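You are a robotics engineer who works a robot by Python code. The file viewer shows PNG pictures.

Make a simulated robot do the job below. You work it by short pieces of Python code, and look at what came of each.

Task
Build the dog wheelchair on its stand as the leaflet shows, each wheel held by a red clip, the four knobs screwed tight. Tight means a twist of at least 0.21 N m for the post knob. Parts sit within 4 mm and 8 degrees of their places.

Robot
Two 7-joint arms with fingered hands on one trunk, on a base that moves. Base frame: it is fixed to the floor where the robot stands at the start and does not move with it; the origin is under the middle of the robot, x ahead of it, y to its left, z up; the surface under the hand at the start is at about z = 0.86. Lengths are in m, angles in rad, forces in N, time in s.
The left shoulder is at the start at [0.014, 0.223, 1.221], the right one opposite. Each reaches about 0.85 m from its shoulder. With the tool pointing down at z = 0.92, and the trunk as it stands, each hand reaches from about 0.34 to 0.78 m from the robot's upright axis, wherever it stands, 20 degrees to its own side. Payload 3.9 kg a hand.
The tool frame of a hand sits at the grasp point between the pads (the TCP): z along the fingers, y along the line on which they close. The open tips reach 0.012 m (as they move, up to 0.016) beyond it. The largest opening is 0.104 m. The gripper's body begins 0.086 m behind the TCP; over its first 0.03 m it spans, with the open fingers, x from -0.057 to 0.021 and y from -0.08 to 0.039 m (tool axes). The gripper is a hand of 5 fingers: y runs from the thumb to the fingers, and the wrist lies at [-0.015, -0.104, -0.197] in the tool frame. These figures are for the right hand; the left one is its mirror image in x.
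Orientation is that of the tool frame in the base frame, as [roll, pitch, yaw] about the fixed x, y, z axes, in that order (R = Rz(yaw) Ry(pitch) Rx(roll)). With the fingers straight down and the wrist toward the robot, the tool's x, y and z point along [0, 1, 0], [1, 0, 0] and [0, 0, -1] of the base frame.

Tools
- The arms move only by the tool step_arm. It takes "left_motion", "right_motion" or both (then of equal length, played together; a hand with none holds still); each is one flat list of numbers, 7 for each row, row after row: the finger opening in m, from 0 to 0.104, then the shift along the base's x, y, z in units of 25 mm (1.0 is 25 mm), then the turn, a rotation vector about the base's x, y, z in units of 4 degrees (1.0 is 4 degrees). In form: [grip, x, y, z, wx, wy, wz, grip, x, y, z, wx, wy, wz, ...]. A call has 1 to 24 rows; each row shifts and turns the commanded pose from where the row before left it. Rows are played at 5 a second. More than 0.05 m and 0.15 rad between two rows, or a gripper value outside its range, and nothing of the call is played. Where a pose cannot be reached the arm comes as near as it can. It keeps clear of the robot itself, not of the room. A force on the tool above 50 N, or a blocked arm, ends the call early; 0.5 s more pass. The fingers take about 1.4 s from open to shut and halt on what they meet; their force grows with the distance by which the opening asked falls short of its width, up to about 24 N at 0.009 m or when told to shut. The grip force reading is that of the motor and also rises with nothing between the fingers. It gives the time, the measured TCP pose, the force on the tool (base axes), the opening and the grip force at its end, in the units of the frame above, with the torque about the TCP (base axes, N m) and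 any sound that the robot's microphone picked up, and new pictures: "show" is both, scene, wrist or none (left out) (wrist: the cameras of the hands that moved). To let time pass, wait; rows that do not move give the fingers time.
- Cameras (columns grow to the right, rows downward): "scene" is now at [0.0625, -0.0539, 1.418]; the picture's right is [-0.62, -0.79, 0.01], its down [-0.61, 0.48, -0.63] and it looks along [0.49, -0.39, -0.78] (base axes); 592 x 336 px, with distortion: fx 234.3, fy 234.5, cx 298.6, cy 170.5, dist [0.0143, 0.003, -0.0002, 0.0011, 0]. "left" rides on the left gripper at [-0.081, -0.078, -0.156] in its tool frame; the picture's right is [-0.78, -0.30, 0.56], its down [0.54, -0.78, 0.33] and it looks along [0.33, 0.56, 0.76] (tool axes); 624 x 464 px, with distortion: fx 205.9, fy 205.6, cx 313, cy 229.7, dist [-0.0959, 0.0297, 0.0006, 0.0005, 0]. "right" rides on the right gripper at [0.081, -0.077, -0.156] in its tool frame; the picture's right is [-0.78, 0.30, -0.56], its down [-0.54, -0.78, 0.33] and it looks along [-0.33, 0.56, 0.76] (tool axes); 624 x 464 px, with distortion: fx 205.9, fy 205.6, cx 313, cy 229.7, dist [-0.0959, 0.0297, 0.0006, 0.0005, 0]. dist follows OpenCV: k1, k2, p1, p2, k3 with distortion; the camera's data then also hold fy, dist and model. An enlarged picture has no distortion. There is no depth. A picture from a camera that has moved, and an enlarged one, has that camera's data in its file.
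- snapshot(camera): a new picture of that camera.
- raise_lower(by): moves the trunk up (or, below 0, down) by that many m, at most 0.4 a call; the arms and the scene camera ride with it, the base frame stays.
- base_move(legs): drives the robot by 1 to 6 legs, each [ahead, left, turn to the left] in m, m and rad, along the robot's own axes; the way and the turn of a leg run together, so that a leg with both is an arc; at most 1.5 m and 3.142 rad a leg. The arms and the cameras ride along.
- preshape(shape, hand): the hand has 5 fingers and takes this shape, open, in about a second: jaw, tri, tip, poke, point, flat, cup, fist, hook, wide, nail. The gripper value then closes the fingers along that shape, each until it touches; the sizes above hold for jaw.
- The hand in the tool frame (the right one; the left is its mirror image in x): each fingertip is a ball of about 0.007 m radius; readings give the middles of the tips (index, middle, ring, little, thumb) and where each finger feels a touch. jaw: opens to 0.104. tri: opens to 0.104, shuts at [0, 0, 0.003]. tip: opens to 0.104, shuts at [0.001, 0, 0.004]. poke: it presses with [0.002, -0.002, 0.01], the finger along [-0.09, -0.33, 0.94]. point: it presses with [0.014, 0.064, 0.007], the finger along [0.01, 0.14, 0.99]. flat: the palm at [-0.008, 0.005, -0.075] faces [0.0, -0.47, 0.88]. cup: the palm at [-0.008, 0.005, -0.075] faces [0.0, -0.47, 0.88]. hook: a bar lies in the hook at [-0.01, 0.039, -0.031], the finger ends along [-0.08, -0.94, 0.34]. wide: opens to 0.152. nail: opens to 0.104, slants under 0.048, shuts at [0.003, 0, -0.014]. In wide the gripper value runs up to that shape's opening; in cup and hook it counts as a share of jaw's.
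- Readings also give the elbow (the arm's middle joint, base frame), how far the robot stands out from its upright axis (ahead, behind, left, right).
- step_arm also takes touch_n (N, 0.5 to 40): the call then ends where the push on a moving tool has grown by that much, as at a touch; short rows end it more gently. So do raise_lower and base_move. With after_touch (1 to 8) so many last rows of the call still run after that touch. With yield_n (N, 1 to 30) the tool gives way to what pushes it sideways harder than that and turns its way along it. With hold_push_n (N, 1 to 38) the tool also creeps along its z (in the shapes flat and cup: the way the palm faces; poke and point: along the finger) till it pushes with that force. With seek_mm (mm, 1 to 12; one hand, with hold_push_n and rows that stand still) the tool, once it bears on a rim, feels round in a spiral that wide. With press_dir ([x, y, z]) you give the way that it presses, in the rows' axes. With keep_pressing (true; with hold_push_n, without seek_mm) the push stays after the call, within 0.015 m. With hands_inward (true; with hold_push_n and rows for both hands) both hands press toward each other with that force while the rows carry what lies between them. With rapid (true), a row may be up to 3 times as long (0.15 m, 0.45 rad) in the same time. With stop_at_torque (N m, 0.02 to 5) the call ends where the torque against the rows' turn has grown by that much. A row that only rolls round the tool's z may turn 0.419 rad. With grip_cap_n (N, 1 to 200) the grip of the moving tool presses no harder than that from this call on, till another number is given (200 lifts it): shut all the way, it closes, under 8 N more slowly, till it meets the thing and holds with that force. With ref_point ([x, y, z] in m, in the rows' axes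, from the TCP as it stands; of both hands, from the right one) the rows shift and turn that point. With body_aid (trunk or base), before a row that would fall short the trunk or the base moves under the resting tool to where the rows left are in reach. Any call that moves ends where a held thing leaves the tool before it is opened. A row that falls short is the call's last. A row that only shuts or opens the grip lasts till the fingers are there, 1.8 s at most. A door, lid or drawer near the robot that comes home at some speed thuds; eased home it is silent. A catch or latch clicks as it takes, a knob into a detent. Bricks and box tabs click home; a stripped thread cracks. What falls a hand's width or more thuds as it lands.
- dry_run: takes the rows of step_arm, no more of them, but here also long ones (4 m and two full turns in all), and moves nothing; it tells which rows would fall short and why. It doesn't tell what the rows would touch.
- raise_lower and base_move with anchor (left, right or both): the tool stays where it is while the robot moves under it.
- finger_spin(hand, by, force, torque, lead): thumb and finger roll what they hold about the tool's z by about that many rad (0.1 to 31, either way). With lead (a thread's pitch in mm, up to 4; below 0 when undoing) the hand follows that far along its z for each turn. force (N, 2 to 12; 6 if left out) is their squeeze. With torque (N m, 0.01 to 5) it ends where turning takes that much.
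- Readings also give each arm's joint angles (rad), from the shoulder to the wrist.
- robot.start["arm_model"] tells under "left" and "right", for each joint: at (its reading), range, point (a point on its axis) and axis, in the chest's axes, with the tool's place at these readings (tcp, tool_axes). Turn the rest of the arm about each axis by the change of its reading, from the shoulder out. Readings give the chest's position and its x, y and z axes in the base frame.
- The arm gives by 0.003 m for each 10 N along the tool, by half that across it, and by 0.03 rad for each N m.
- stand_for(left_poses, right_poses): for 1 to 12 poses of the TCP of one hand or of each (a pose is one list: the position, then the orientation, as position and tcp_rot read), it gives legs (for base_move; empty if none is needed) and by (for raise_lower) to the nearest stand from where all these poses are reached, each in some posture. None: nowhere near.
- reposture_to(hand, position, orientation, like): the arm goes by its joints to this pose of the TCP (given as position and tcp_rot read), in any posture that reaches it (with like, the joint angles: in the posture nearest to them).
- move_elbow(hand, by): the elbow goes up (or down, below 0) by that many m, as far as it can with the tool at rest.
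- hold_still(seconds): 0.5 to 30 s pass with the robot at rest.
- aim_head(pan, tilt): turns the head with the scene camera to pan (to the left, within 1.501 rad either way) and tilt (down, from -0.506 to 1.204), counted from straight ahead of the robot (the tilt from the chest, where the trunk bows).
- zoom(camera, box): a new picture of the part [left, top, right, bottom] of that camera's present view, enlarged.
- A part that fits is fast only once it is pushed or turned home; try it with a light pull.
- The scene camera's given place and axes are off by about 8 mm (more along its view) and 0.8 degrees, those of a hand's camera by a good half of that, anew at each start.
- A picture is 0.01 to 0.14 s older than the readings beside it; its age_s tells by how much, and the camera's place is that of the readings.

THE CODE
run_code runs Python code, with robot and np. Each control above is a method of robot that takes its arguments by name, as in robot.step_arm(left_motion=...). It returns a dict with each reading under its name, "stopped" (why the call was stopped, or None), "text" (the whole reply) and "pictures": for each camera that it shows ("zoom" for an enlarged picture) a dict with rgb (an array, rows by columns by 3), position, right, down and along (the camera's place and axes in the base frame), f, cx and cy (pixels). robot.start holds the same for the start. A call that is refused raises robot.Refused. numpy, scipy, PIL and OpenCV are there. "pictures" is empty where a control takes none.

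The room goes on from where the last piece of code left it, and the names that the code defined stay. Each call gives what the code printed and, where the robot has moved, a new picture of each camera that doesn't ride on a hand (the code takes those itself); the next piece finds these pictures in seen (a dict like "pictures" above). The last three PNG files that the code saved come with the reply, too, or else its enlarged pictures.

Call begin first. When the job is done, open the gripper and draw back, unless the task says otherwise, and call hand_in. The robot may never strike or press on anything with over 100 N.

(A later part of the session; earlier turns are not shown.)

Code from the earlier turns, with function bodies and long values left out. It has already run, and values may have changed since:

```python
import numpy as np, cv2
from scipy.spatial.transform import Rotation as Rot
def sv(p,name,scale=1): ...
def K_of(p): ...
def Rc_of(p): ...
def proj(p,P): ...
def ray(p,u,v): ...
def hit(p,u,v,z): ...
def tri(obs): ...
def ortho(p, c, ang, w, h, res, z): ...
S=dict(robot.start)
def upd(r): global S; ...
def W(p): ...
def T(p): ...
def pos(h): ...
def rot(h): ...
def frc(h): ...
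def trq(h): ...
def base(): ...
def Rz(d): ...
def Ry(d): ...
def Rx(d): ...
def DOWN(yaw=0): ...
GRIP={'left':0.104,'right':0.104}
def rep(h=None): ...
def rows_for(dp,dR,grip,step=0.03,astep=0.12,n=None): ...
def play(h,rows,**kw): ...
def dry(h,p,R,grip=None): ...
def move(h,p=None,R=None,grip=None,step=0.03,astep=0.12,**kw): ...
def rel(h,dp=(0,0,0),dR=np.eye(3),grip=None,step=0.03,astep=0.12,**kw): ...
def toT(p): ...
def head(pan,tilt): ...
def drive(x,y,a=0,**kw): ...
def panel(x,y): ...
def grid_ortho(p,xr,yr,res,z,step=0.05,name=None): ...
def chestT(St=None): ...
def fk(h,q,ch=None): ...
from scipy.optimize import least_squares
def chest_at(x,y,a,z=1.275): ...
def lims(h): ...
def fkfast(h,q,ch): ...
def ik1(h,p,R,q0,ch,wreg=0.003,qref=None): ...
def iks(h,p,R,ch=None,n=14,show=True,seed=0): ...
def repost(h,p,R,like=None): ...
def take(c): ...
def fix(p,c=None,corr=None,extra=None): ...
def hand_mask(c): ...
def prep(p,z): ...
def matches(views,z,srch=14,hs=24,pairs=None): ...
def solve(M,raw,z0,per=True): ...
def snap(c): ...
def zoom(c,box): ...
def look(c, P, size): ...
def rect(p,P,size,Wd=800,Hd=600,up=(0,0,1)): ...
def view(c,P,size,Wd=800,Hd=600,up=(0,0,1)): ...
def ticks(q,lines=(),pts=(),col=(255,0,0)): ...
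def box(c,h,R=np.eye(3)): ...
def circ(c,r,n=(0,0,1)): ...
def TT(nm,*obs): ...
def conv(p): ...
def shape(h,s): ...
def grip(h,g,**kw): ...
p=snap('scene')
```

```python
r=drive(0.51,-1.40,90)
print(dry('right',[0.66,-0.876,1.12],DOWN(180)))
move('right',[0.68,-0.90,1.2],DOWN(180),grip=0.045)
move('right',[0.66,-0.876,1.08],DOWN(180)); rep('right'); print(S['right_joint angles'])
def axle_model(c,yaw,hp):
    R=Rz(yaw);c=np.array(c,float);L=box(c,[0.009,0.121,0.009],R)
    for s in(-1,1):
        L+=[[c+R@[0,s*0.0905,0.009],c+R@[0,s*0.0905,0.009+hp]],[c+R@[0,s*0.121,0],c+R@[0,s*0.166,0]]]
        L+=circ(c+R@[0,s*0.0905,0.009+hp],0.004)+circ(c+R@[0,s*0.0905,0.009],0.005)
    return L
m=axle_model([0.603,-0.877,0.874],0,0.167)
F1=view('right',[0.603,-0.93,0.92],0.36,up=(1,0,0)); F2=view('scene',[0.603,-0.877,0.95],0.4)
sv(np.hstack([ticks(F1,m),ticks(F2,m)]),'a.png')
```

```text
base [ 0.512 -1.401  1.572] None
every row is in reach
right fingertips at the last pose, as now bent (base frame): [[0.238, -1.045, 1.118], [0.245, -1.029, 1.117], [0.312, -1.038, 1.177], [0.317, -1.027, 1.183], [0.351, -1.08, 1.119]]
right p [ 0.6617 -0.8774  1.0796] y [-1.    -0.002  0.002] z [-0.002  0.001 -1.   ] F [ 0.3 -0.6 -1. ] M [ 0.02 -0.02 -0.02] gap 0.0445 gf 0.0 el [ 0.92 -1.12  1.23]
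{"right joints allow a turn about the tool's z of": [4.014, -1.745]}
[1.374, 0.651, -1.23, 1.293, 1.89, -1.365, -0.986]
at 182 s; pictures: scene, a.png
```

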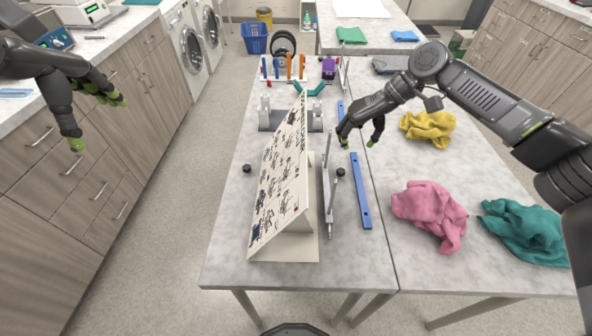

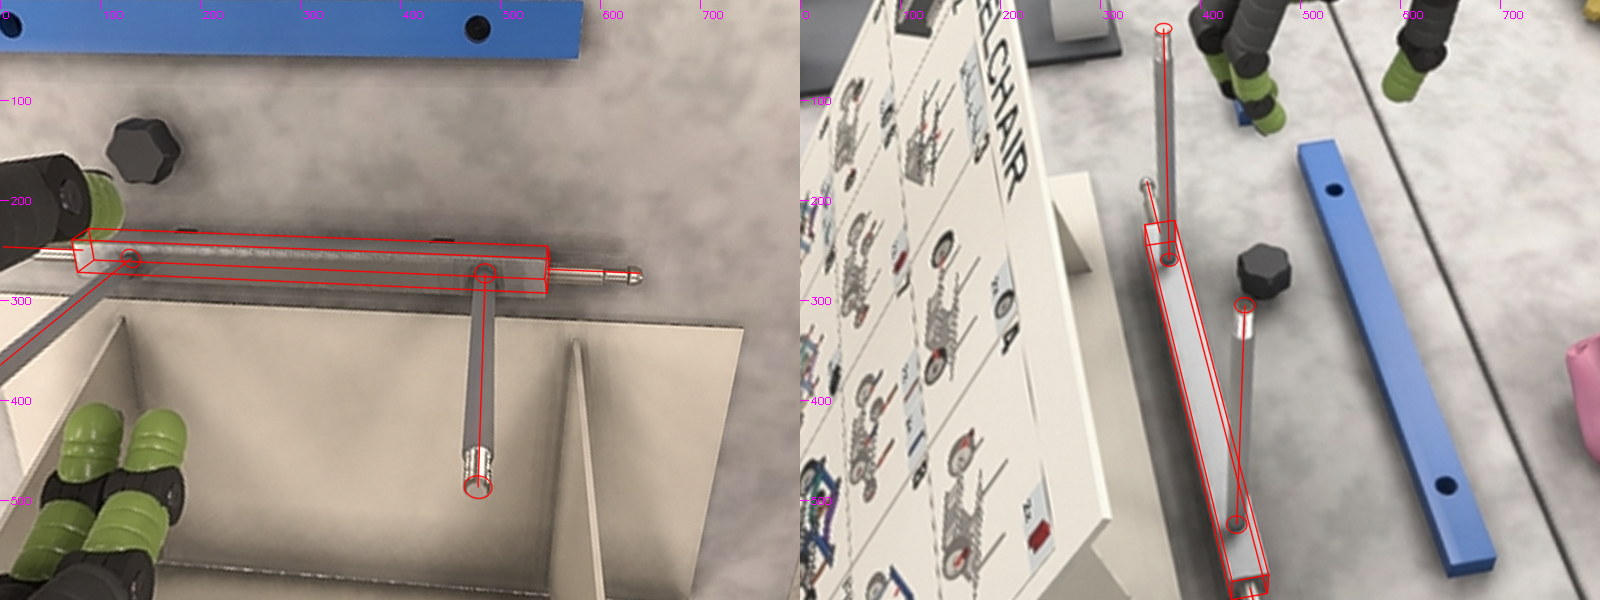

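```python
def fine(h,p,R=None,tol=0.0007,n=3,**kw):
    for i in range(n):
        r=move(h,p,R,**kw)
        if r['stopped']: break
        if np.linalg.norm(pos(h)-p)<tol and (R is None or Rot.from_matrix(R@rot(h).T).magnitude()<0.006): break
    return r
move('right',[0.645,-0.877,0.97],DOWN(180),step=0.02)
move('right',[0.602,-0.877,0.93],DOWN(180),step=0.015); rep('right')
fine('right',[0.602,-0.877,0.905],DOWN(180),step=0.01)
move('right',[0.602,-0.877,0.8775],DOWN(180),step=0.01,touch_n=4); rep('right')
m=axle_model([0.602,-0.877,0.874],0,0.167)
F1=view('right',pos('right'),0.16); F2=view('scene',pos('right')+[0,0,0.03],0.3)
sv(np.hstack([ticks(F1,m),ticks(F2,m)]),'a.png')
```

```text
right p [ 0.6023 -0.8791  0.9304] y [-1.    -0.002 -0.002] z [ 0.002  0.006 -1.   ] F [-0.4 -0.1 -0.5] M [0.02 0.04 0.  ] gap 0.0446 gf 0.0 el [ 0.87 -1.12  1.16]
{"right joints allow a turn about the tool's z of": [3.84, -0.873]}
right p [ 0.6025 -0.8774  0.8774] y [-1.    -0.001  0.002] z [-0.002 -0.003 -1.   ] F [-0.5 -0.3  1.9] M [-0.    0.01 -0.02] gap 0.0446 gf 0.1 el [ 0.86 -1.12  1.14]
{"right joints allow a turn about the tool's z of": [3.665, -0.698]}
at 189 s; pictures: scene, a.png
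```

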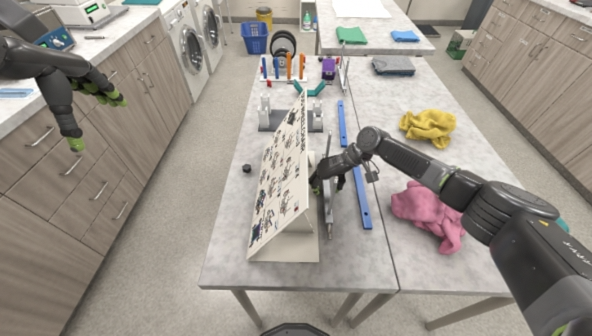

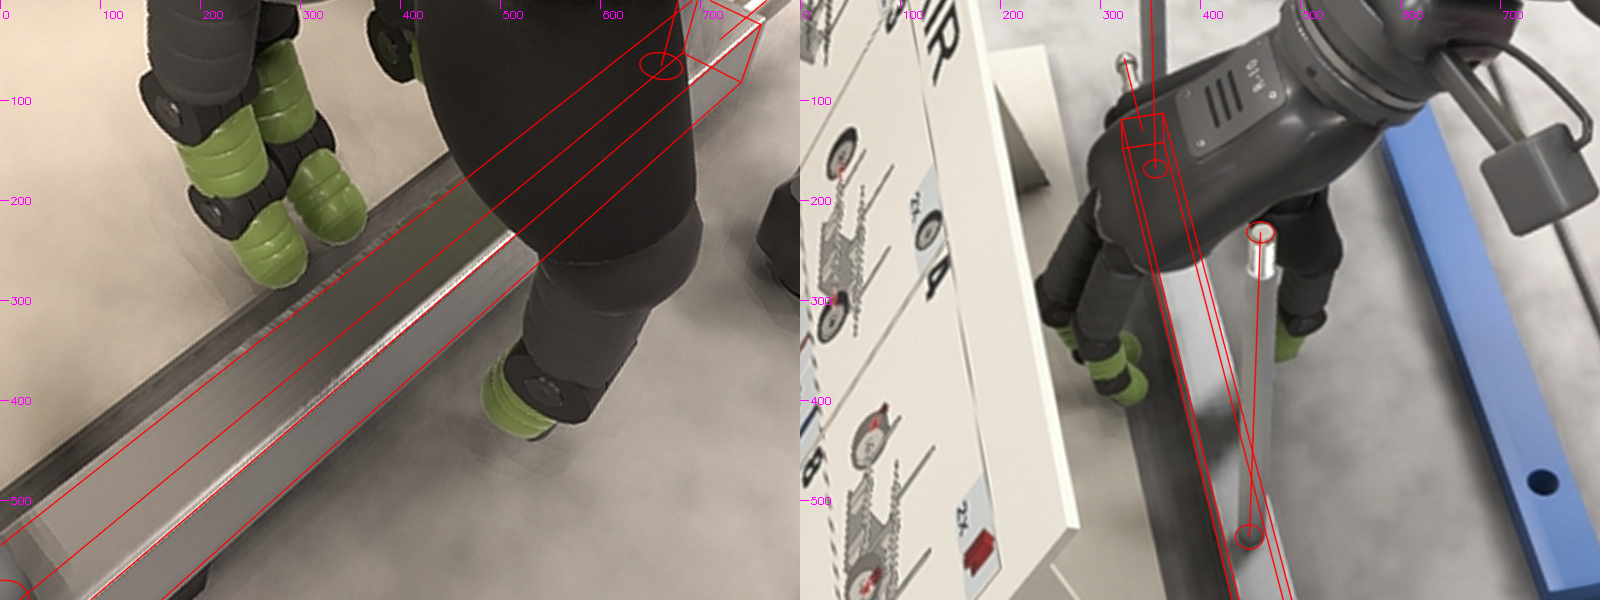

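```python
def hs(t=0.6):
    return upd(robot.hold_still(seconds=t))
hs(1); F0=frc('right'); print(F0)
grip('right',0.0); rep('right'); print(S['right_fingertips'])
HOLD={}
def attach(h,c,R=np.eye(3)): HOLD[h]=(rot(h).T@(np.array(c)-pos(h)),rot(h).T@R)
def held(h): return pos(h)+rot(h)@HOLD[h][0], rot(h)@HOLD[h][1]
attach('right',[0.602,-0.877,0.874])
def axle_model(c,R,hp):
    c=np.array(c,float);L=box(c,[0.01,0.121,0.009],R)
    for s in(-1,1):
        L+=[[c+R@[0,s*0.0905,0.009],c+R@[0,s*0.0905,0.009+hp]],[c+R@[0,s*0.121,0],c+R@[0,s*0.166,0]]]
        L+=circ(c+R@[0,s*0.0905,0.009+hp],0.004,R[:,2])+circ(c+R@[0,s*0.0905,0.009],0.005,R[:,2])
    return L
rel('right',[0,0,0.03],step=0.008); hs(1); rep('right')
m=axle_model(*held('right'),0.167)
F1=view('right',pos('right'),0.25); F2=view('scene',pos('right')+[0,0,0.07],0.42)
sv(np.hstack([ticks(F1,m),ticks(F2,m)]),'a.png')
```

```text
[-0.49667188  0.45090691 -0.2       ]
right p [ 0.6027 -0.8775  0.8772] y [-1.    -0.001  0.002] z [-0.002 -0.001 -1.   ] F [ 0.4 -0.   0.1] M [-0.01  0.04  0.02] gap 0.0154 gf 23.9 el [ 0.86 -1.12  1.14]
{'left_mean force': [0.01, 0.06, -0.03], 'right_mean force': [-0.29, 0.06, 0.02], 'right_touch': [[0.0082, 0.0109, 0.0036], [-0.0102, 0.0109, 0.0028], None, None, [-0.0002, -0.01, 0.0014]], "right joints allow a turn about the tool's z of": [3.665, -0.698]}
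[[0.0066, 0.0154, 0.0042], [-0.0098, 0.0134, 0.003], [-0.0245, -0.0073, -0.0609], [-0.0357, -0.0072, -0.0668], [0.0001, -0.0146, 0.0023]]
right p [ 0.6016 -0.8772  0.9076] y [-1.    -0.001 -0.001] z [ 0.001 -0.005 -1.   ] F [-0.1 -0.4 -3.4] M [ 0.01 -0.01  0.01] gap 0.0146 gf 24.1 el [ 0.86 -1.12  1.15]
{'left_mean force': [-0.01, 0.26, 0.1], 'right_mean force': [0.08, 0.01, -2.6], 'right_touch': [[0.0081, 0.0103, 0.0037], [-0.01, 0.01, 0.0024], None, None, [-0.0012, -0.0103, 0.0025]]}
at 194 s; pictures: scene, a.png
```

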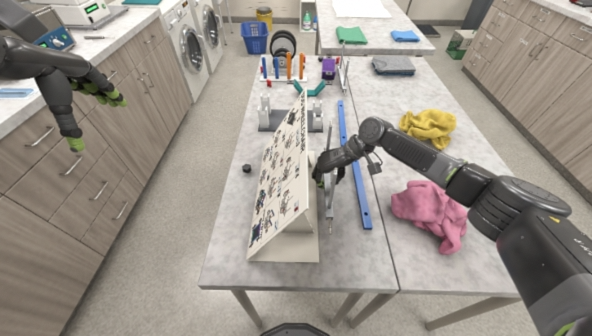

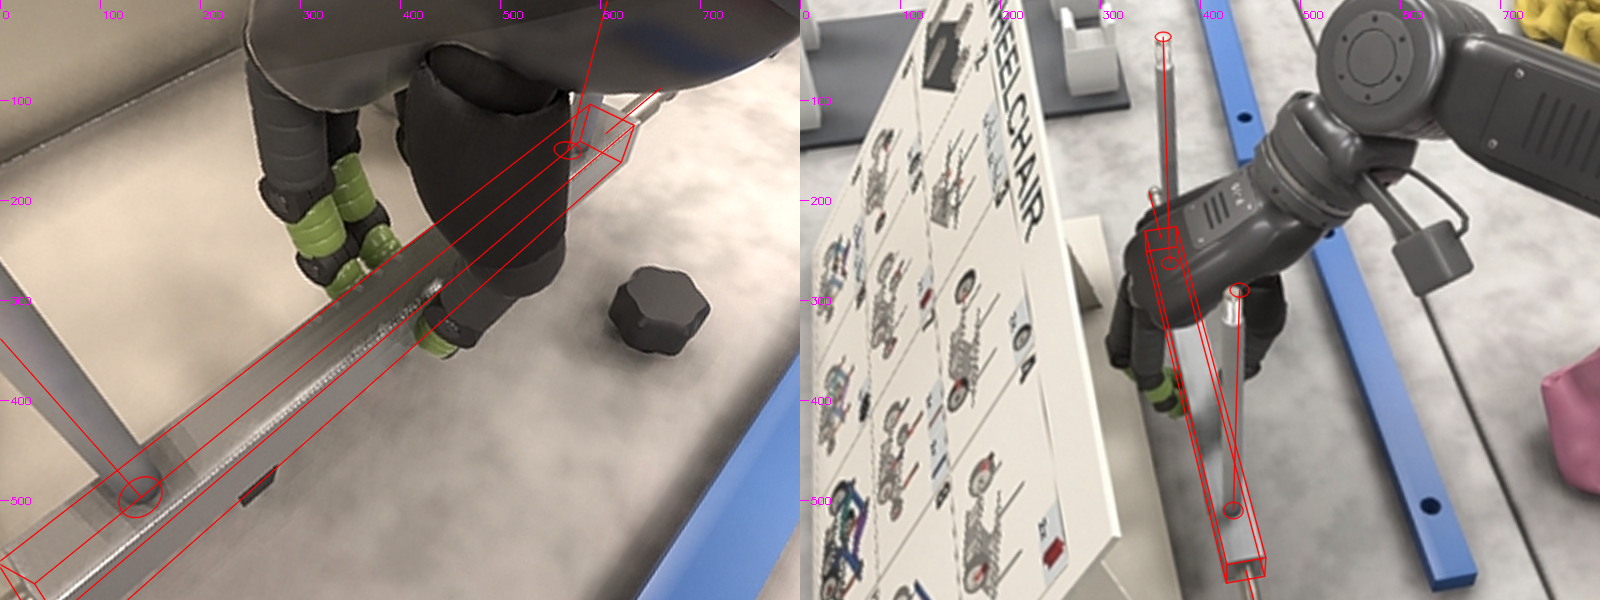

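```python
move('right',[0.63,-0.877,0.96],step=0.015)
move('right',[0.66,-0.88,1.06],step=0.02)
move('right',[0.68,-0.92,1.20],step=0.02); rep('right')
r=drive(0.55,-1.62,90)
move('right',[0.62,-1.17,1.20],DOWN(110),step=0.02,astep=0.08); rep('right'); print(S['right_joint angles'])
hs(1); print(S['right_mean force'])
F2=view('scene',pos('right')+[0,0,0.07],0.5)
sv(ticks(F2,axle_model(*held('right'),0.167)),'a.png')
```

```text
right p [ 0.6797 -0.9189  1.2023] y [-1.    -0.001  0.002] z [-0.002 -0.005 -1.   ] F [ 0.6  0.2 -2.4] M [ 0.02 -0.   -0.02] gap 0.0146 gf 24.3 el [ 0.95 -1.14  1.28]
{'right_touch': [[0.0071, 0.0105, 0.0041], [-0.0097, 0.0099, 0.0032], None, None, [-0.0001, -0.0101, 0.002]], "right joints allow a turn about the tool's z of": [4.014, -1.571]}
base [ 0.55 -1.62  1.57] None
right p [ 0.6217 -1.1752  1.2023] y [-0.341  0.94  -0.004] z [ 0.006 -0.002 -1.   ] F [ 0.7 -0.4 -2.7] M [-0.    0.01  0.04] gap 0.0145 gf 24.1 el [ 0.96 -1.34  1.33]
{'right_touch': [[0.0084, 0.01, 0.0035], [-0.0084, 0.0102, 0.0035], None, None, [0.0003, -0.01, 0.0024]], "right joints allow a turn about the tool's z of": [2.618, -3.316]}
[1.735, 0.653, -1.356, 2.002, 1.271, -1.461, 1.014]
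[0.08, -0.04, -2.38]
at 207 s; pictures: scene, a.png
```

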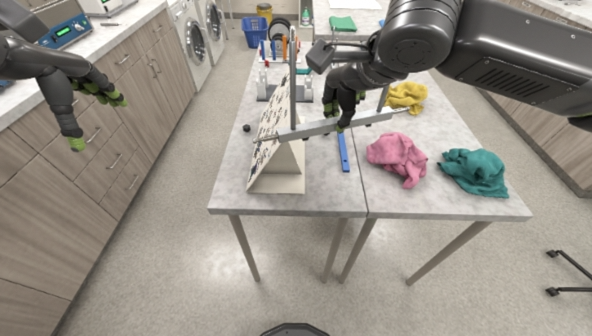

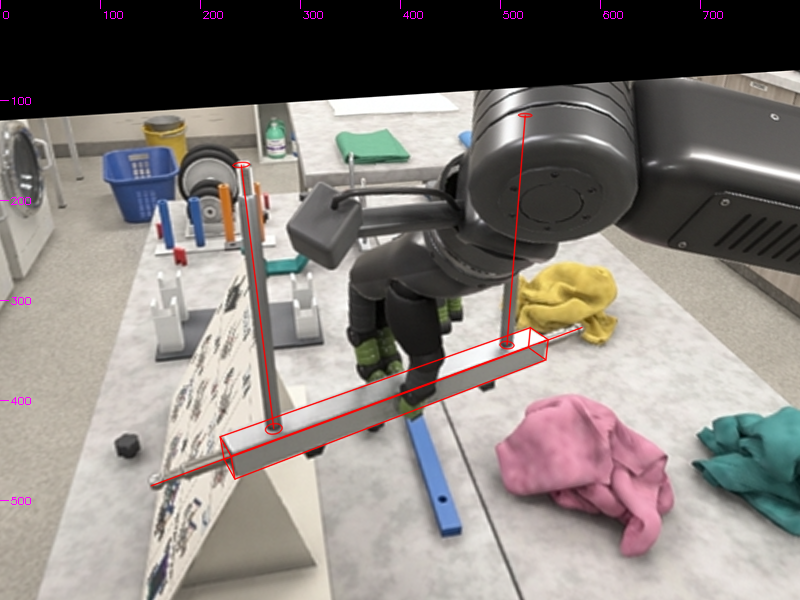

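```python
r=upd(robot.base_move(legs=[[0,0,float(-base()[2])]])); print(base(),r['stopped'])
r=drive(-0.1,-1.62,0)
r=drive(-0.08,-0.36,0)
r=drive(0.02,-0.34,0)
rep()
o=iks('right',[0.586,-0.4977,0.918],DOWN(0),n=8)
```

```text
[ 0.55084726 -1.6198236   0.0080098 ] None
base [-0.095 -1.622  0.016] None
base [-0.085 -0.367  0.007] None
base [ 0.016 -0.342  0.008] None
left p [ 0.4057 -0.0032  1.2383] y [ 1.     0.015 -0.008] z [-0.008  0.001 -1.   ] F [0.  0.8 0.7] M [ 0.04 -0.02  0.02] gap 0.1035 gf 0.1 el [0.12 0.2  1.29]
right p [ 0.4648 -0.407   1.2019] y [ 0.939  0.344 -0.002] z [ 0.    -0.005 -1.   ] F [-0.7  1.1 -3. ] M [-0.   -0.02  0.02] gap 0.0144 gf 24.1 el [ 0.3  -0.74  1.33]
{'right_touch': [[0.0095, 0.0101, 0.0029], [-0.0088, 0.0098, 0.0031], None, None, [0.001, -0.0101, 0.0034]]}
m 0.70 [ 0.67  0.41 -0.68  1.54  0.34 -1.31  0.63] el [ 0.24 -0.68  1.05] wr [ 0.48 -0.51  1.12]
m 0.69 [ 1.42  0.62 -1.88  1.54  0.77 -0.9   1.33] el [ 0.31 -0.73  1.23] wr [ 0.48 -0.51  1.12]
m 0.50 [ 1.54  0.58 -2.07  1.54  0.81 -0.82  1.45] el [ 0.32 -0.72  1.26] wr [ 0.48 -0.51  1.12]
m 0.40 [ 1.21  0.65 -1.56  1.54 -2.46  1.03 -1.98] el [ 0.29 -0.74  1.18] wr [ 0.48 -0.51  1.12]
m 0.36 [ 1.11  0.64 -1.41  1.54 -2.5   1.08 -2.05] el [ 0.28 -0.74  1.16] wr [ 0.48 -0.51  1.12]
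m 0.21 [ 0.48 -0.19  0.08  1.54 -0.18 -1.37 -0.06] el [ 0.2 -0.5  1. ] wr [ 0.48 -0.51  1.12]
m 0.11 [ 0.71  0.46 -0.77  1.54 -2.75  1.28 -2.44] el [ 0.24 -0.69  1.06] wr [ 0.48 -0.51  1.12]
m 0.00 [ 0.53 -0.4   0.33  1.54 -0.35 -1.3  -0.3 ] el [ 0.2  -0.44  1.03] wr [ 0.48 -0.51  1.12]
at 224 s; pictures: scene
```

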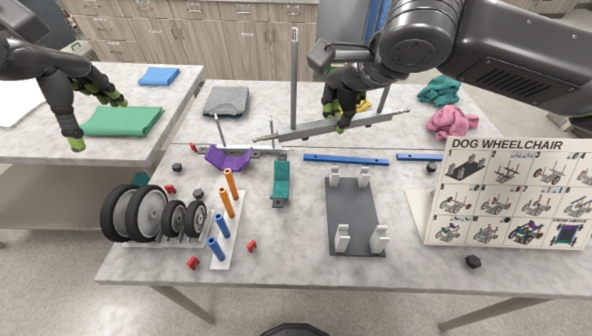

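```python
def place(h,c,R=np.eye(3),f=None,**kw):
    Rt=R@HOLD[h][1].T; p=np.array(c,float)-Rt@HOLD[h][0]
    return (f or move)(h,p,Rt,**kw)
XF,XN,YC=0.5855,0.3645,-0.4977
place('right',[0.56,-0.47,1.08],step=0.02,astep=0.08)
place('right',[XF,YC,0.98],step=0.02,f=fine); rep('right')
move('left',[0.50,-0.16,1.13],DOWN(-50)); rep('left')
head(-0.25,0.8)
c,R=held('right'); m=axle_model(c,R,0.167)
G1=view('left',c+[0,0.05,0.06],0.4); G2=view('scene',c+[0,0,0.06],0.42); G3=view('right',c+[0,0.09,0.0],0.2); G4=view('left',c+[0,-0.1,0.06],0.4)
sv(np.hstack([ticks(G1,m),ticks(G2,m)]),'a.png');sv(np.hstack([ticks(G3,m),ticks(G4,m)]),'b.png')
```

```text
right p [ 0.5566 -0.4754  1.0651] y [-0.991  0.136 -0.021] z [ 0.021  0.    -1.   ] F [ 0.9  1.6 -9.2] M [-0.05 -0.18 -0.07] gap 0.0135 gf 24.0 el [ 0.36 -0.53  1.29]
{'right_touch': [[0.0089, 0.0106, 0.0032], [-0.0087, 0.0102, 0.0025], None, None, [-0.0002, -0.0103, 0.005]], 'right hand out of reach, approached as far as the arm can': 'row 1 (row 1: joint 3, 6 at its end (1 is at the shoulder); short by 0.009 m and 0.017 rad)', "right joints allow a turn about the tool's z of": [2.094, 0.0], 'the right forearm leant on something, up to 7 N': ''}
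left p [ 0.4973 -0.1625  1.1306] y [ 0.639 -0.769  0.003] z [-0.001 -0.005 -1.   ] F [-0.2  0.   0.5] M [0.01 0.   0.01] gap 0.1035 gf 0.0 el [0.24 0.13 1.25]
{'right_touch': [[0.0087, 0.012, 0.0028], [-0.0092, 0.0102, 0.0034], None, None, [-0.0001, -0.0102, 0.0039]], "left joints allow a turn about the tool's z of": [2.793, -3.316], 'the right forearm leant on something, up to 7 N': ''}
at 238 s; pictures: scene, a.png, b.png
```

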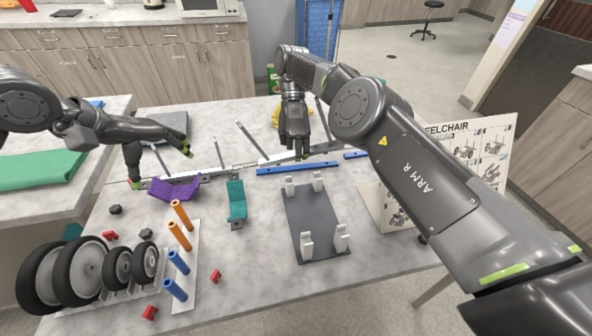

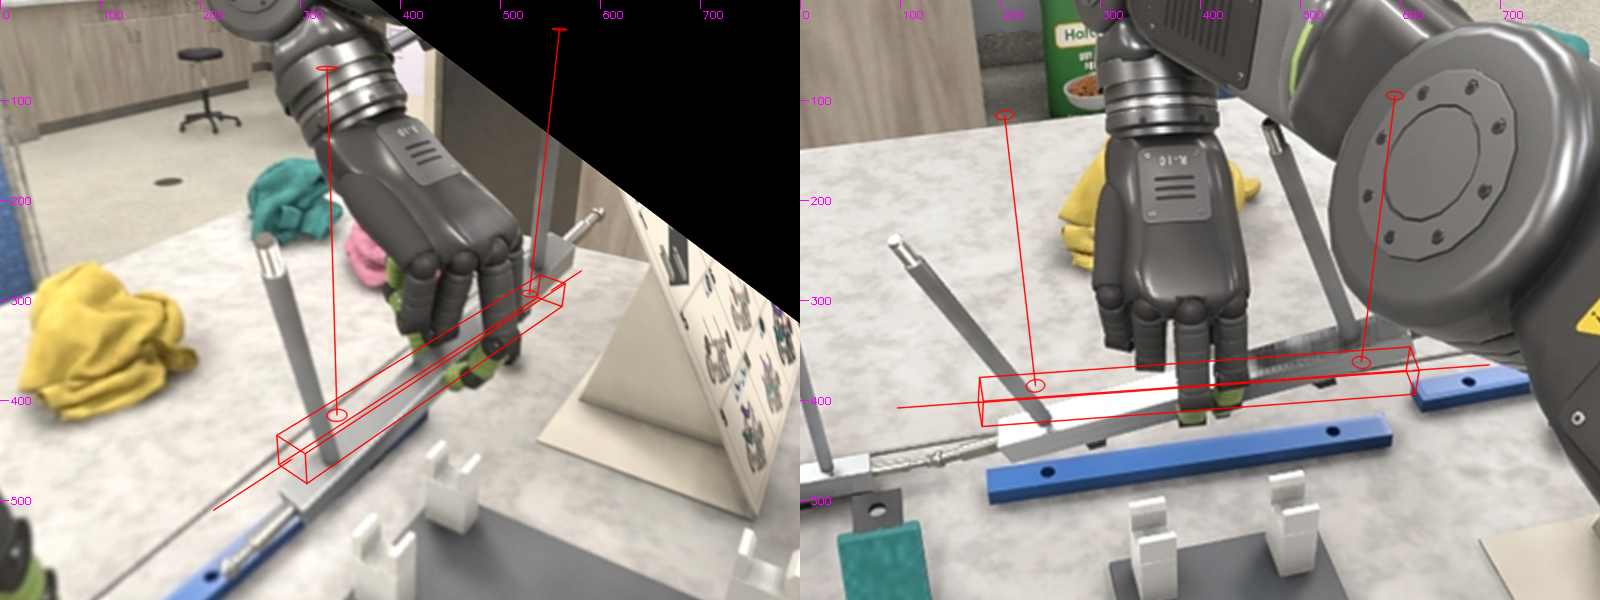

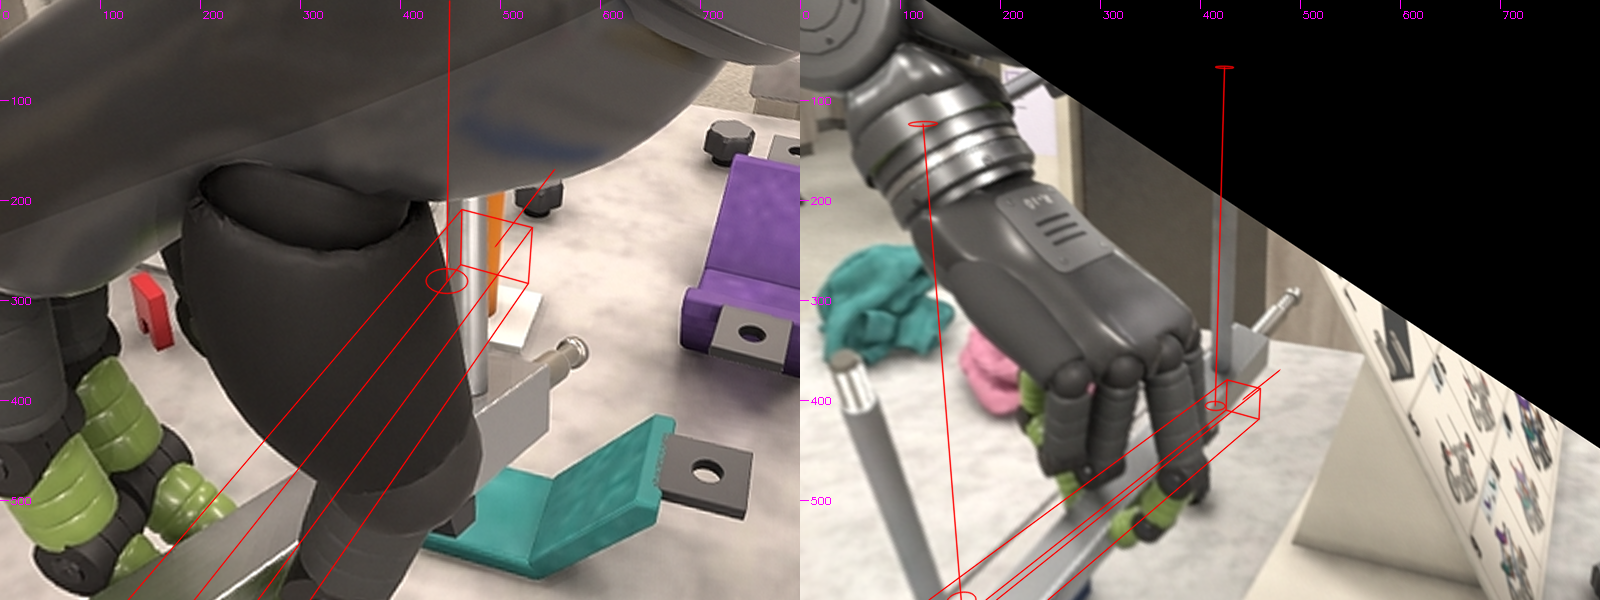

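```python
rel('right',[0,0,0.02],Rz(-40),astep=0.07); rep('right'); print(S['right_joint angles'])
rel('right',[0,0,0],Rz(-60),astep=0.07); rep('right'); print(S['right_joint angles'])
class Halt(Exception): pass
def play(h,rows,soft=False,**kw):
    for i in range(0,len(rows),24):
        r=upd(robot.step_arm(**{h+'_motion':[x for row in rows[i:i+24] for x in row]},**kw))
        bad=[k+' '+str(r[k]) for k in r if 'out of reach' in k or 'leant' in k]
        if bad and not soft: rep(h); raise Halt(str(bad))
        if r['stopped']:
            if not soft and not any(k in kw for k in('touch_n','stop_at_torque','seek_mm')): rep(h); raise Halt(r['stopped'])
            break
    return r
def move(h,p=None,R=None,grip=None,step=0.03,astep=0.12,big=False,**kw):
    dp=np.zeros(3) if p is None else np.array(p,float)-pos(h)
    dR=np.eye(3) if R is None else R@rot(h).T
    if Rot.from_matrix(dR).magnitude()>np.radians(100) and not big: raise Halt('big turn')
    if grip is not None: GRIP[h]=grip
    r=play(h,rows_for(dp,dR,GRIP[h],step,astep),**kw)
    if r['stopped']: print('stopped:',r['stopped'])
    return r
move('right',[0.57,-0.48,1.06],DOWN(0),astep=0.07); rep('right'); print(S['right_joint angles'])
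HOLD['right']=(HOLD['right'][0],HOLD['right'][1]@Rz(180))
c,R=held('right'); m=axle_model(c,R,0.167)
G1=view('left',c+[0,0.02,0.04],0.5); G2=view('scene',c+[0,0,0.06],0.45); G3=view('right',c+[0,0.09,0.0],0.25)
sv(np.hstack([ticks(G1,m),ticks(G2,m)]),'a.png');sv(ticks(G3,m),'b.png')
```

```text
right p [ 0.5554 -0.4753  1.0889] y [-0.671  0.741 -0.02 ] z [ 0.015 -0.013 -1.   ] F [ 0.3  1.1 -2.7] M [ 0.   -0.01  0.05] gap 0.0136 gf 23.7 el [ 0.34 -0.63  1.34]
{'right_touch': [[0.0088, 0.0099, 0.002], [-0.0091, 0.0092, 0.0027], None, None, [0.0002, -0.0109, 0.003]], "right joints allow a turn about the tool's z of": [1.396, -0.524], 'the right forearm leant on something, up to 8 N': ''}
[1.799, 0.284, -2.185, 0.778, 2.707, -1.602, -1.984]
right p [ 0.5546 -0.4763  1.0871] y [ 0.303  0.953 -0.02 ] z [-0.008 -0.018 -1.   ] F [-0.1  0.4 -2.4] M [0.01 0.01 0.  ] gap 0.0135 gf 24.1 el [ 0.3  -0.74  1.36]
{'right_touch': [[0.0083, 0.0084, 0.0036], [-0.0077, 0.0092, 0.0037], None, None, [0.001, -0.0108, 0.0031]], "right joints allow a turn about the tool's z of": [0.524, -1.396]}
[1.901, 0.651, -2.086, 1.419, 2.347, -0.829, -0.826]
right p [ 0.5698 -0.4804  1.0598] y [ 1.    -0.005  0.006] z [ 0.006 -0.011 -1.   ] F [ 0.8  0.5 -3.5] M [0.01 0.   0.  ] gap 0.0135 gf 24.0 el [ 0.3  -0.73  1.37]
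{'right_touch': [[0.0092, 0.0085, 0.0022], [-0.0076, 0.0089, 0.0026], None, None, [0.0013, -0.0115, 0.0025]], "right joints allow a turn about the tool's z of": [2.269, -2.443]}
[1.951, 0.572, -2.162, 1.747, 1.127, -0.93, 1.403]
at 249 s; pictures: scene, a.png, b.png
```

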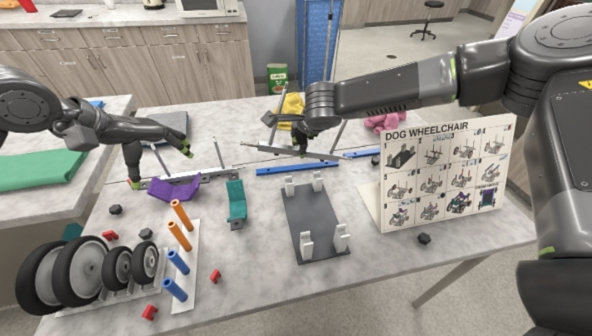

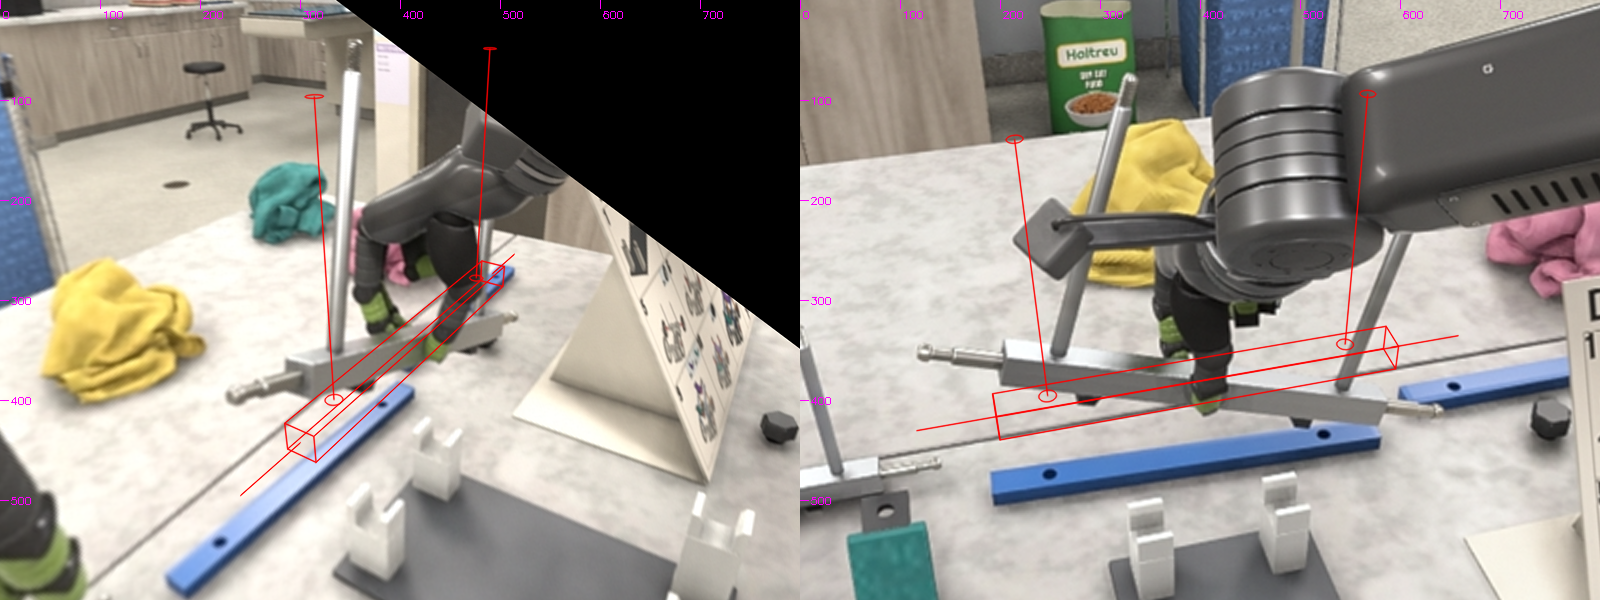

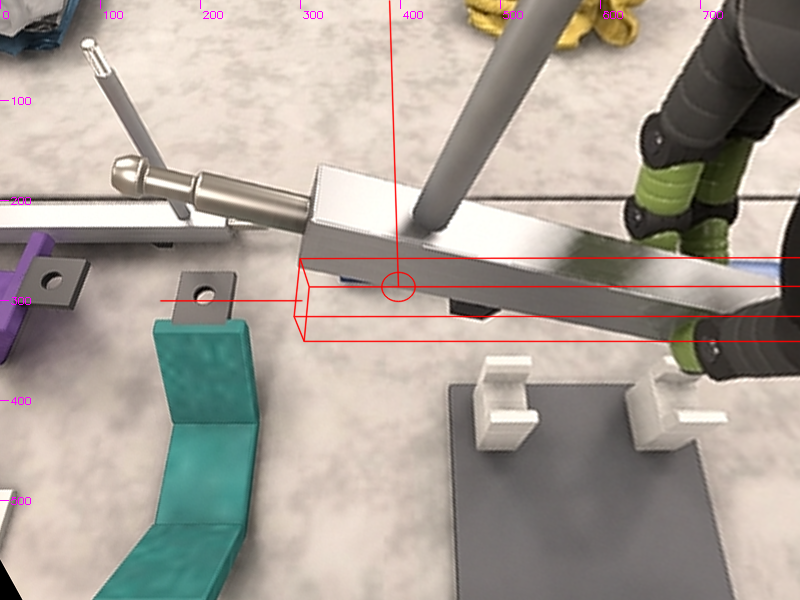

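```python
def fitpose(obs,c0,R0,prior=(0.02,0.5)):
    def f(x):
        R=Rot.from_rotvec(x[3:]).as_matrix()@R0; c=c0+x[:3]; r=[]
        for q,P,uv in obs:
            X=c+R@np.array(P,float); d=np.linalg.norm(X-q['position'])
            r+=list((proj(q,X)[0]-uv)*d/q['f']/0.0007)
        return np.r_[r,x[:3]/prior[0],x[3:]/prior[1]]
    s=least_squares(f,np.zeros(6),x_scale=0.01); x=s.x
    R=Rot.from_rotvec(x[3:]).as_matrix()@R0; c=c0+x[:3]
    print('fit c',c.round(4),'euler',Rot.from_matrix(R).as_euler('xyz',degrees=True).round(2),'res mm',(np.linalg.norm(s.fun[:-6].reshape(-1,2),axis=1)*0.7).round(1))
    return c,R
bL,bR,tL,tR,fL,fR=[0,.163,0],[0,-.163,0],[0,.0905,.176],[0,-.0905,.176],[0,.0905,.009],[0,-.0905,.009]
obs=[(G1,bL,(235,396)),(G1,tL,(354,43)),(G1,fL,(338,348)),(G1,bR,(512,316)),(G2,bL,(126,353)),(G2,tL,(330,76)),(G2,fL,(258,352)),(G2,fR,(543,386)),(G2,bR,(638,411)),
     (G3,bL,(128,176)),(G3,fL,(429,220)),(G3,[.01,.121,.009],(320,164)),(G3,[-.01,.121,.009],(312,222)),(G3,[-.01,.121,-.009],(299,260))]
c,R=fitpose(obs,*held('right')); attach('right',c,R); print(HOLD['right'][0])
Rt=HOLD['right'][1].T; print(Rt.round(2)); o=iks('right',np.array([XF,YC,0.915])-Rt@HOLD['right'][0],Rt,n=8)
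```

```text
fit c [ 0.5703 -0.482   1.0543] euler [18.04  6.2  -1.09] res mm [0.9 2.4 3.1 0.6 1.5 1.5 0.7 1.  0.8 3.2 0.5 0.7 0.5 2. ]
[-0.00160112  0.00051883  0.00555959]
[[-0.01  0.99  0.11]
 [ 0.95  0.05 -0.32]
 [-0.32  0.1  -0.94]]
m 0.76 [ 1.34  0.51 -1.81  1.57  0.49 -1.25  1.29] el [ 0.32 -0.7   1.21] wr [ 0.46 -0.45  1.1 ]
m 0.59 [ 0.67  0.34 -0.81  1.57 -0.01 -1.42  0.61] el [ 0.24 -0.65  1.04] wr [ 0.46 -0.45  1.1 ]
m 0.26 [ 1.42  0.49 -1.93  1.57 -2.6   1.21 -1.78] el [ 0.33 -0.69  1.23] wr [ 0.46 -0.45  1.1 ]
m 0.14 [ 1.21  0.52 -1.63  1.57 -2.73  1.3  -1.96] el [ 0.31 -0.7   1.18] wr [ 0.46 -0.45  1.1 ]
m 0.13 [ 0.4  -0.27 -0.04  1.57 -0.53 -1.22 -0.11] el [ 0.17 -0.47  1.  ] wr [ 0.46 -0.45  1.1 ]
m 0.01 [ 0.4  -0.4   0.09  1.57 -0.61 -1.15 -0.23] el [ 0.17 -0.43  1.01] wr [ 0.46 -0.45  1.1 ]
m 0.00 [ 1.01  0.51 -1.33  1.57 -2.86  1.37 -2.15] el [ 0.29 -0.7   1.12] wr [ 0.46 -0.45  1.1 ]
m 0.00 [ 0.4  -0.4   0.1   1.57 -0.61 -1.14 -0.23] el [ 0.17 -0.43  1.01] wr [ 0.46 -0.45  1.1 ]
at 249 s; pictures: none, as the robot has not moved
```

```python
place('right',[0.575,-0.485,1.03],step=0.015,astep=0.06)
place('right',[XF,YC,0.965],step=0.015,f=fine); rep('right')
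move('left',[0.56,-0.17,1.10],DOWN(-65)); rep('left')
c,R=held('right'); m=axle_model(c,R,0.167)
G1=view('left',c+[0,0.06,0.04],0.34); G2=view('scene',c+[0,0,0.06],0.42); G3=view('right',c+[0,0.09,0.0],0.2)
sv(np.hstack([ticks(G1,m),ticks(G2,m)]),'a.png');sv(ticks(G3,m),'b.png')
```

```text
right p [ 0.5837 -0.4943  0.9722] y [0.993 0.045 0.106] z [ 0.114 -0.316 -0.942] F [-0.3 -0.4 -2.7] M [0.   0.02 0.03] gap 0.0135 gf 24.1 el [ 0.34 -0.68  1.31]
{'right_touch': [[0.0091, 0.01, 0.0028], [-0.0081, 0.0091, 0.0033], None, None, [0.0008, -0.0112, 0.0033]], "right joints allow a turn about the tool's z of": [2.094, -0.873]}
left p [ 0.5598 -0.1681  1.1005] y [ 0.43  -0.903  0.001] z [-0.002 -0.001 -1.   ] F [ 0.2 -0.2  0.8] M [-0.02  0.03  0.01] gap 0.1035 gf 0.0 el [0.28 0.09 1.23]
{'right_touch': [[0.008, 0.01, 0.0033], [-0.0076, 0.01, 0.0029], None, None, [-0.0011, -0.0103, 0.0033]], "left joints allow a turn about the tool's z of": [1.396, -3.665]}
at 256 s; pictures: scene, a.png, b.png
```

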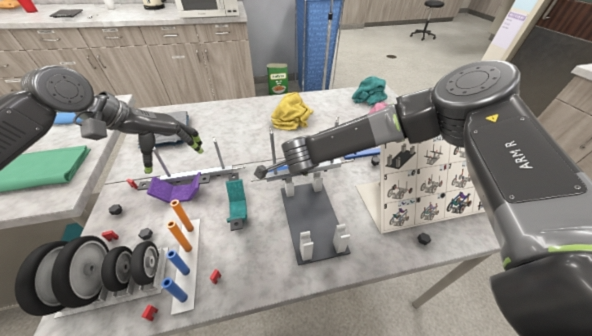

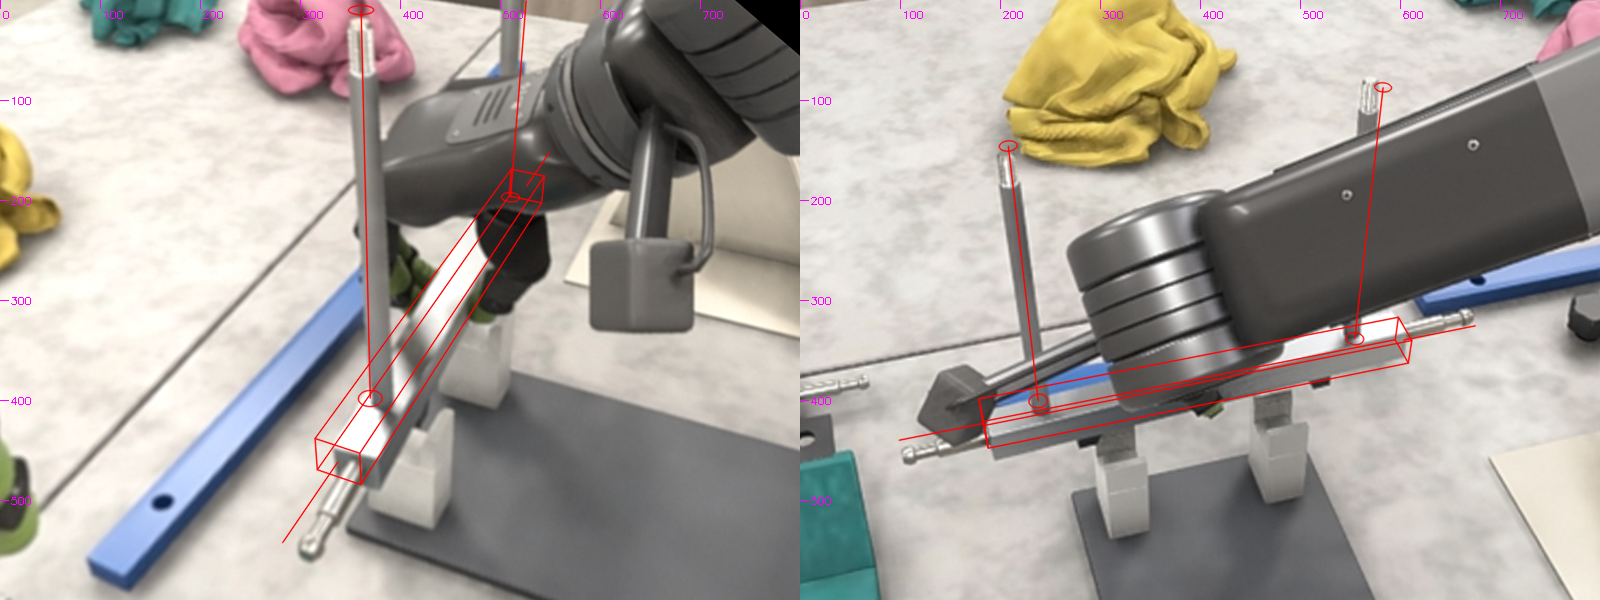

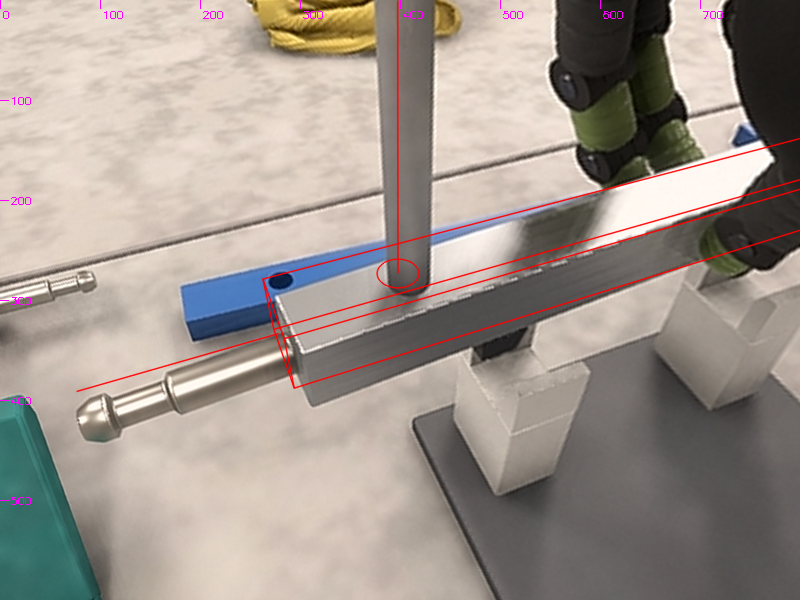

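```python
bL,bR,tL,tR,fL,fR=[0,.162,0],[0,-.162,0],[0,.09,.175],[0,-.09,.175],[0,.09,.01],[0,-.09,.01]
obs=[(G1,bL,(311,545)),(G1,tL,(361,24)),(G2,bL,(108,455)),(G2,tL,(205,158)),(G2,tR,(569,81)),(G2,fL,(241,408)),(G2,fR,(551,331)),(G2,bR,(667,317)),
     (G3,bL,(99,417)),(G3,fL,(409,280)),(G3,[.01,.12,.01],(277,297)),(G3,[-.01,.12,.01],(299,349)),(G3,[-.01,.12,-.01],(311,406)),(G1,[-.01,.12,.01],(380,459)),(G1,[-.01,.12,-.01],(381,489))]
c,R=fitpose(obs,*held('right')); attach('right',c,R)
def axle_model(c,R,hp):
    c=np.array(c,float);L=box(c,[0.01,0.12,0.01],R)
    for s in(-1,1):
        L+=[[c+R@[0,s*0.09,0.01],c+R@[0,s*0.09,hp]],[c+R@[0,s*0.12,0],c+R@[0,s*0.162,0]]]
        L+=circ(c+R@[0,s*0.09,hp],0.004,R[:,2])+circ(c+R@[0,s*0.09,0.01],0.005,R[:,2])
    return L
def stand_model():
    L=[]
    for x,zt in[(XN,0.954),(XF,0.927)]:
        for s in(-1,1): L+=box([x,YC+s*0.048,(zt+0.866)/2],[0.0182,0.012,(zt-0.866)/2])
    return L
place('right',[XF,YC,0.952],step=0.01,astep=0.04,f=fine); rep('right')
c,R=held('right'); m=axle_model(c,R,0.175)+stand_model()
G1=view('left',c+[0,0.06,0.0],0.2); G2=view('scene',c+[0,0,0.0],0.36); G3=view('right',c+[0,0.07,-0.02],0.14)
sv(np.hstack([ticks(G1,m),ticks(G2,m)]),'a.png');sv(ticks(G3,m),'b.png')
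```

```text
fit c [ 0.5833 -0.4979  0.966 ] euler [-1.01  0.98  2.12] res mm [1.  1.6 1.4 2.2 1.3 0.4 0.9 0.8 1.7 1.6 1.1 2.3 1.8 2.  1.4]
right p [ 0.5871 -0.4951  0.9575] y [0.993 0.001 0.116] z [ 0.111 -0.298 -0.948] F [ 0.4  0.1 -2.3] M [0.02 0.02 0.01] gap 0.0134 gf 23.8 el [ 0.34 -0.68  1.3 ]
{'right_touch': [[0.0096, 0.0102, 0.0022], [-0.0099, 0.0092, 0.0037], None, None, [0.0005, -0.0116, 0.0033]], "right joints allow a turn about the tool's z of": [1.92, -0.873]}
at 258 s; pictures: scene, a.png, b.png
```

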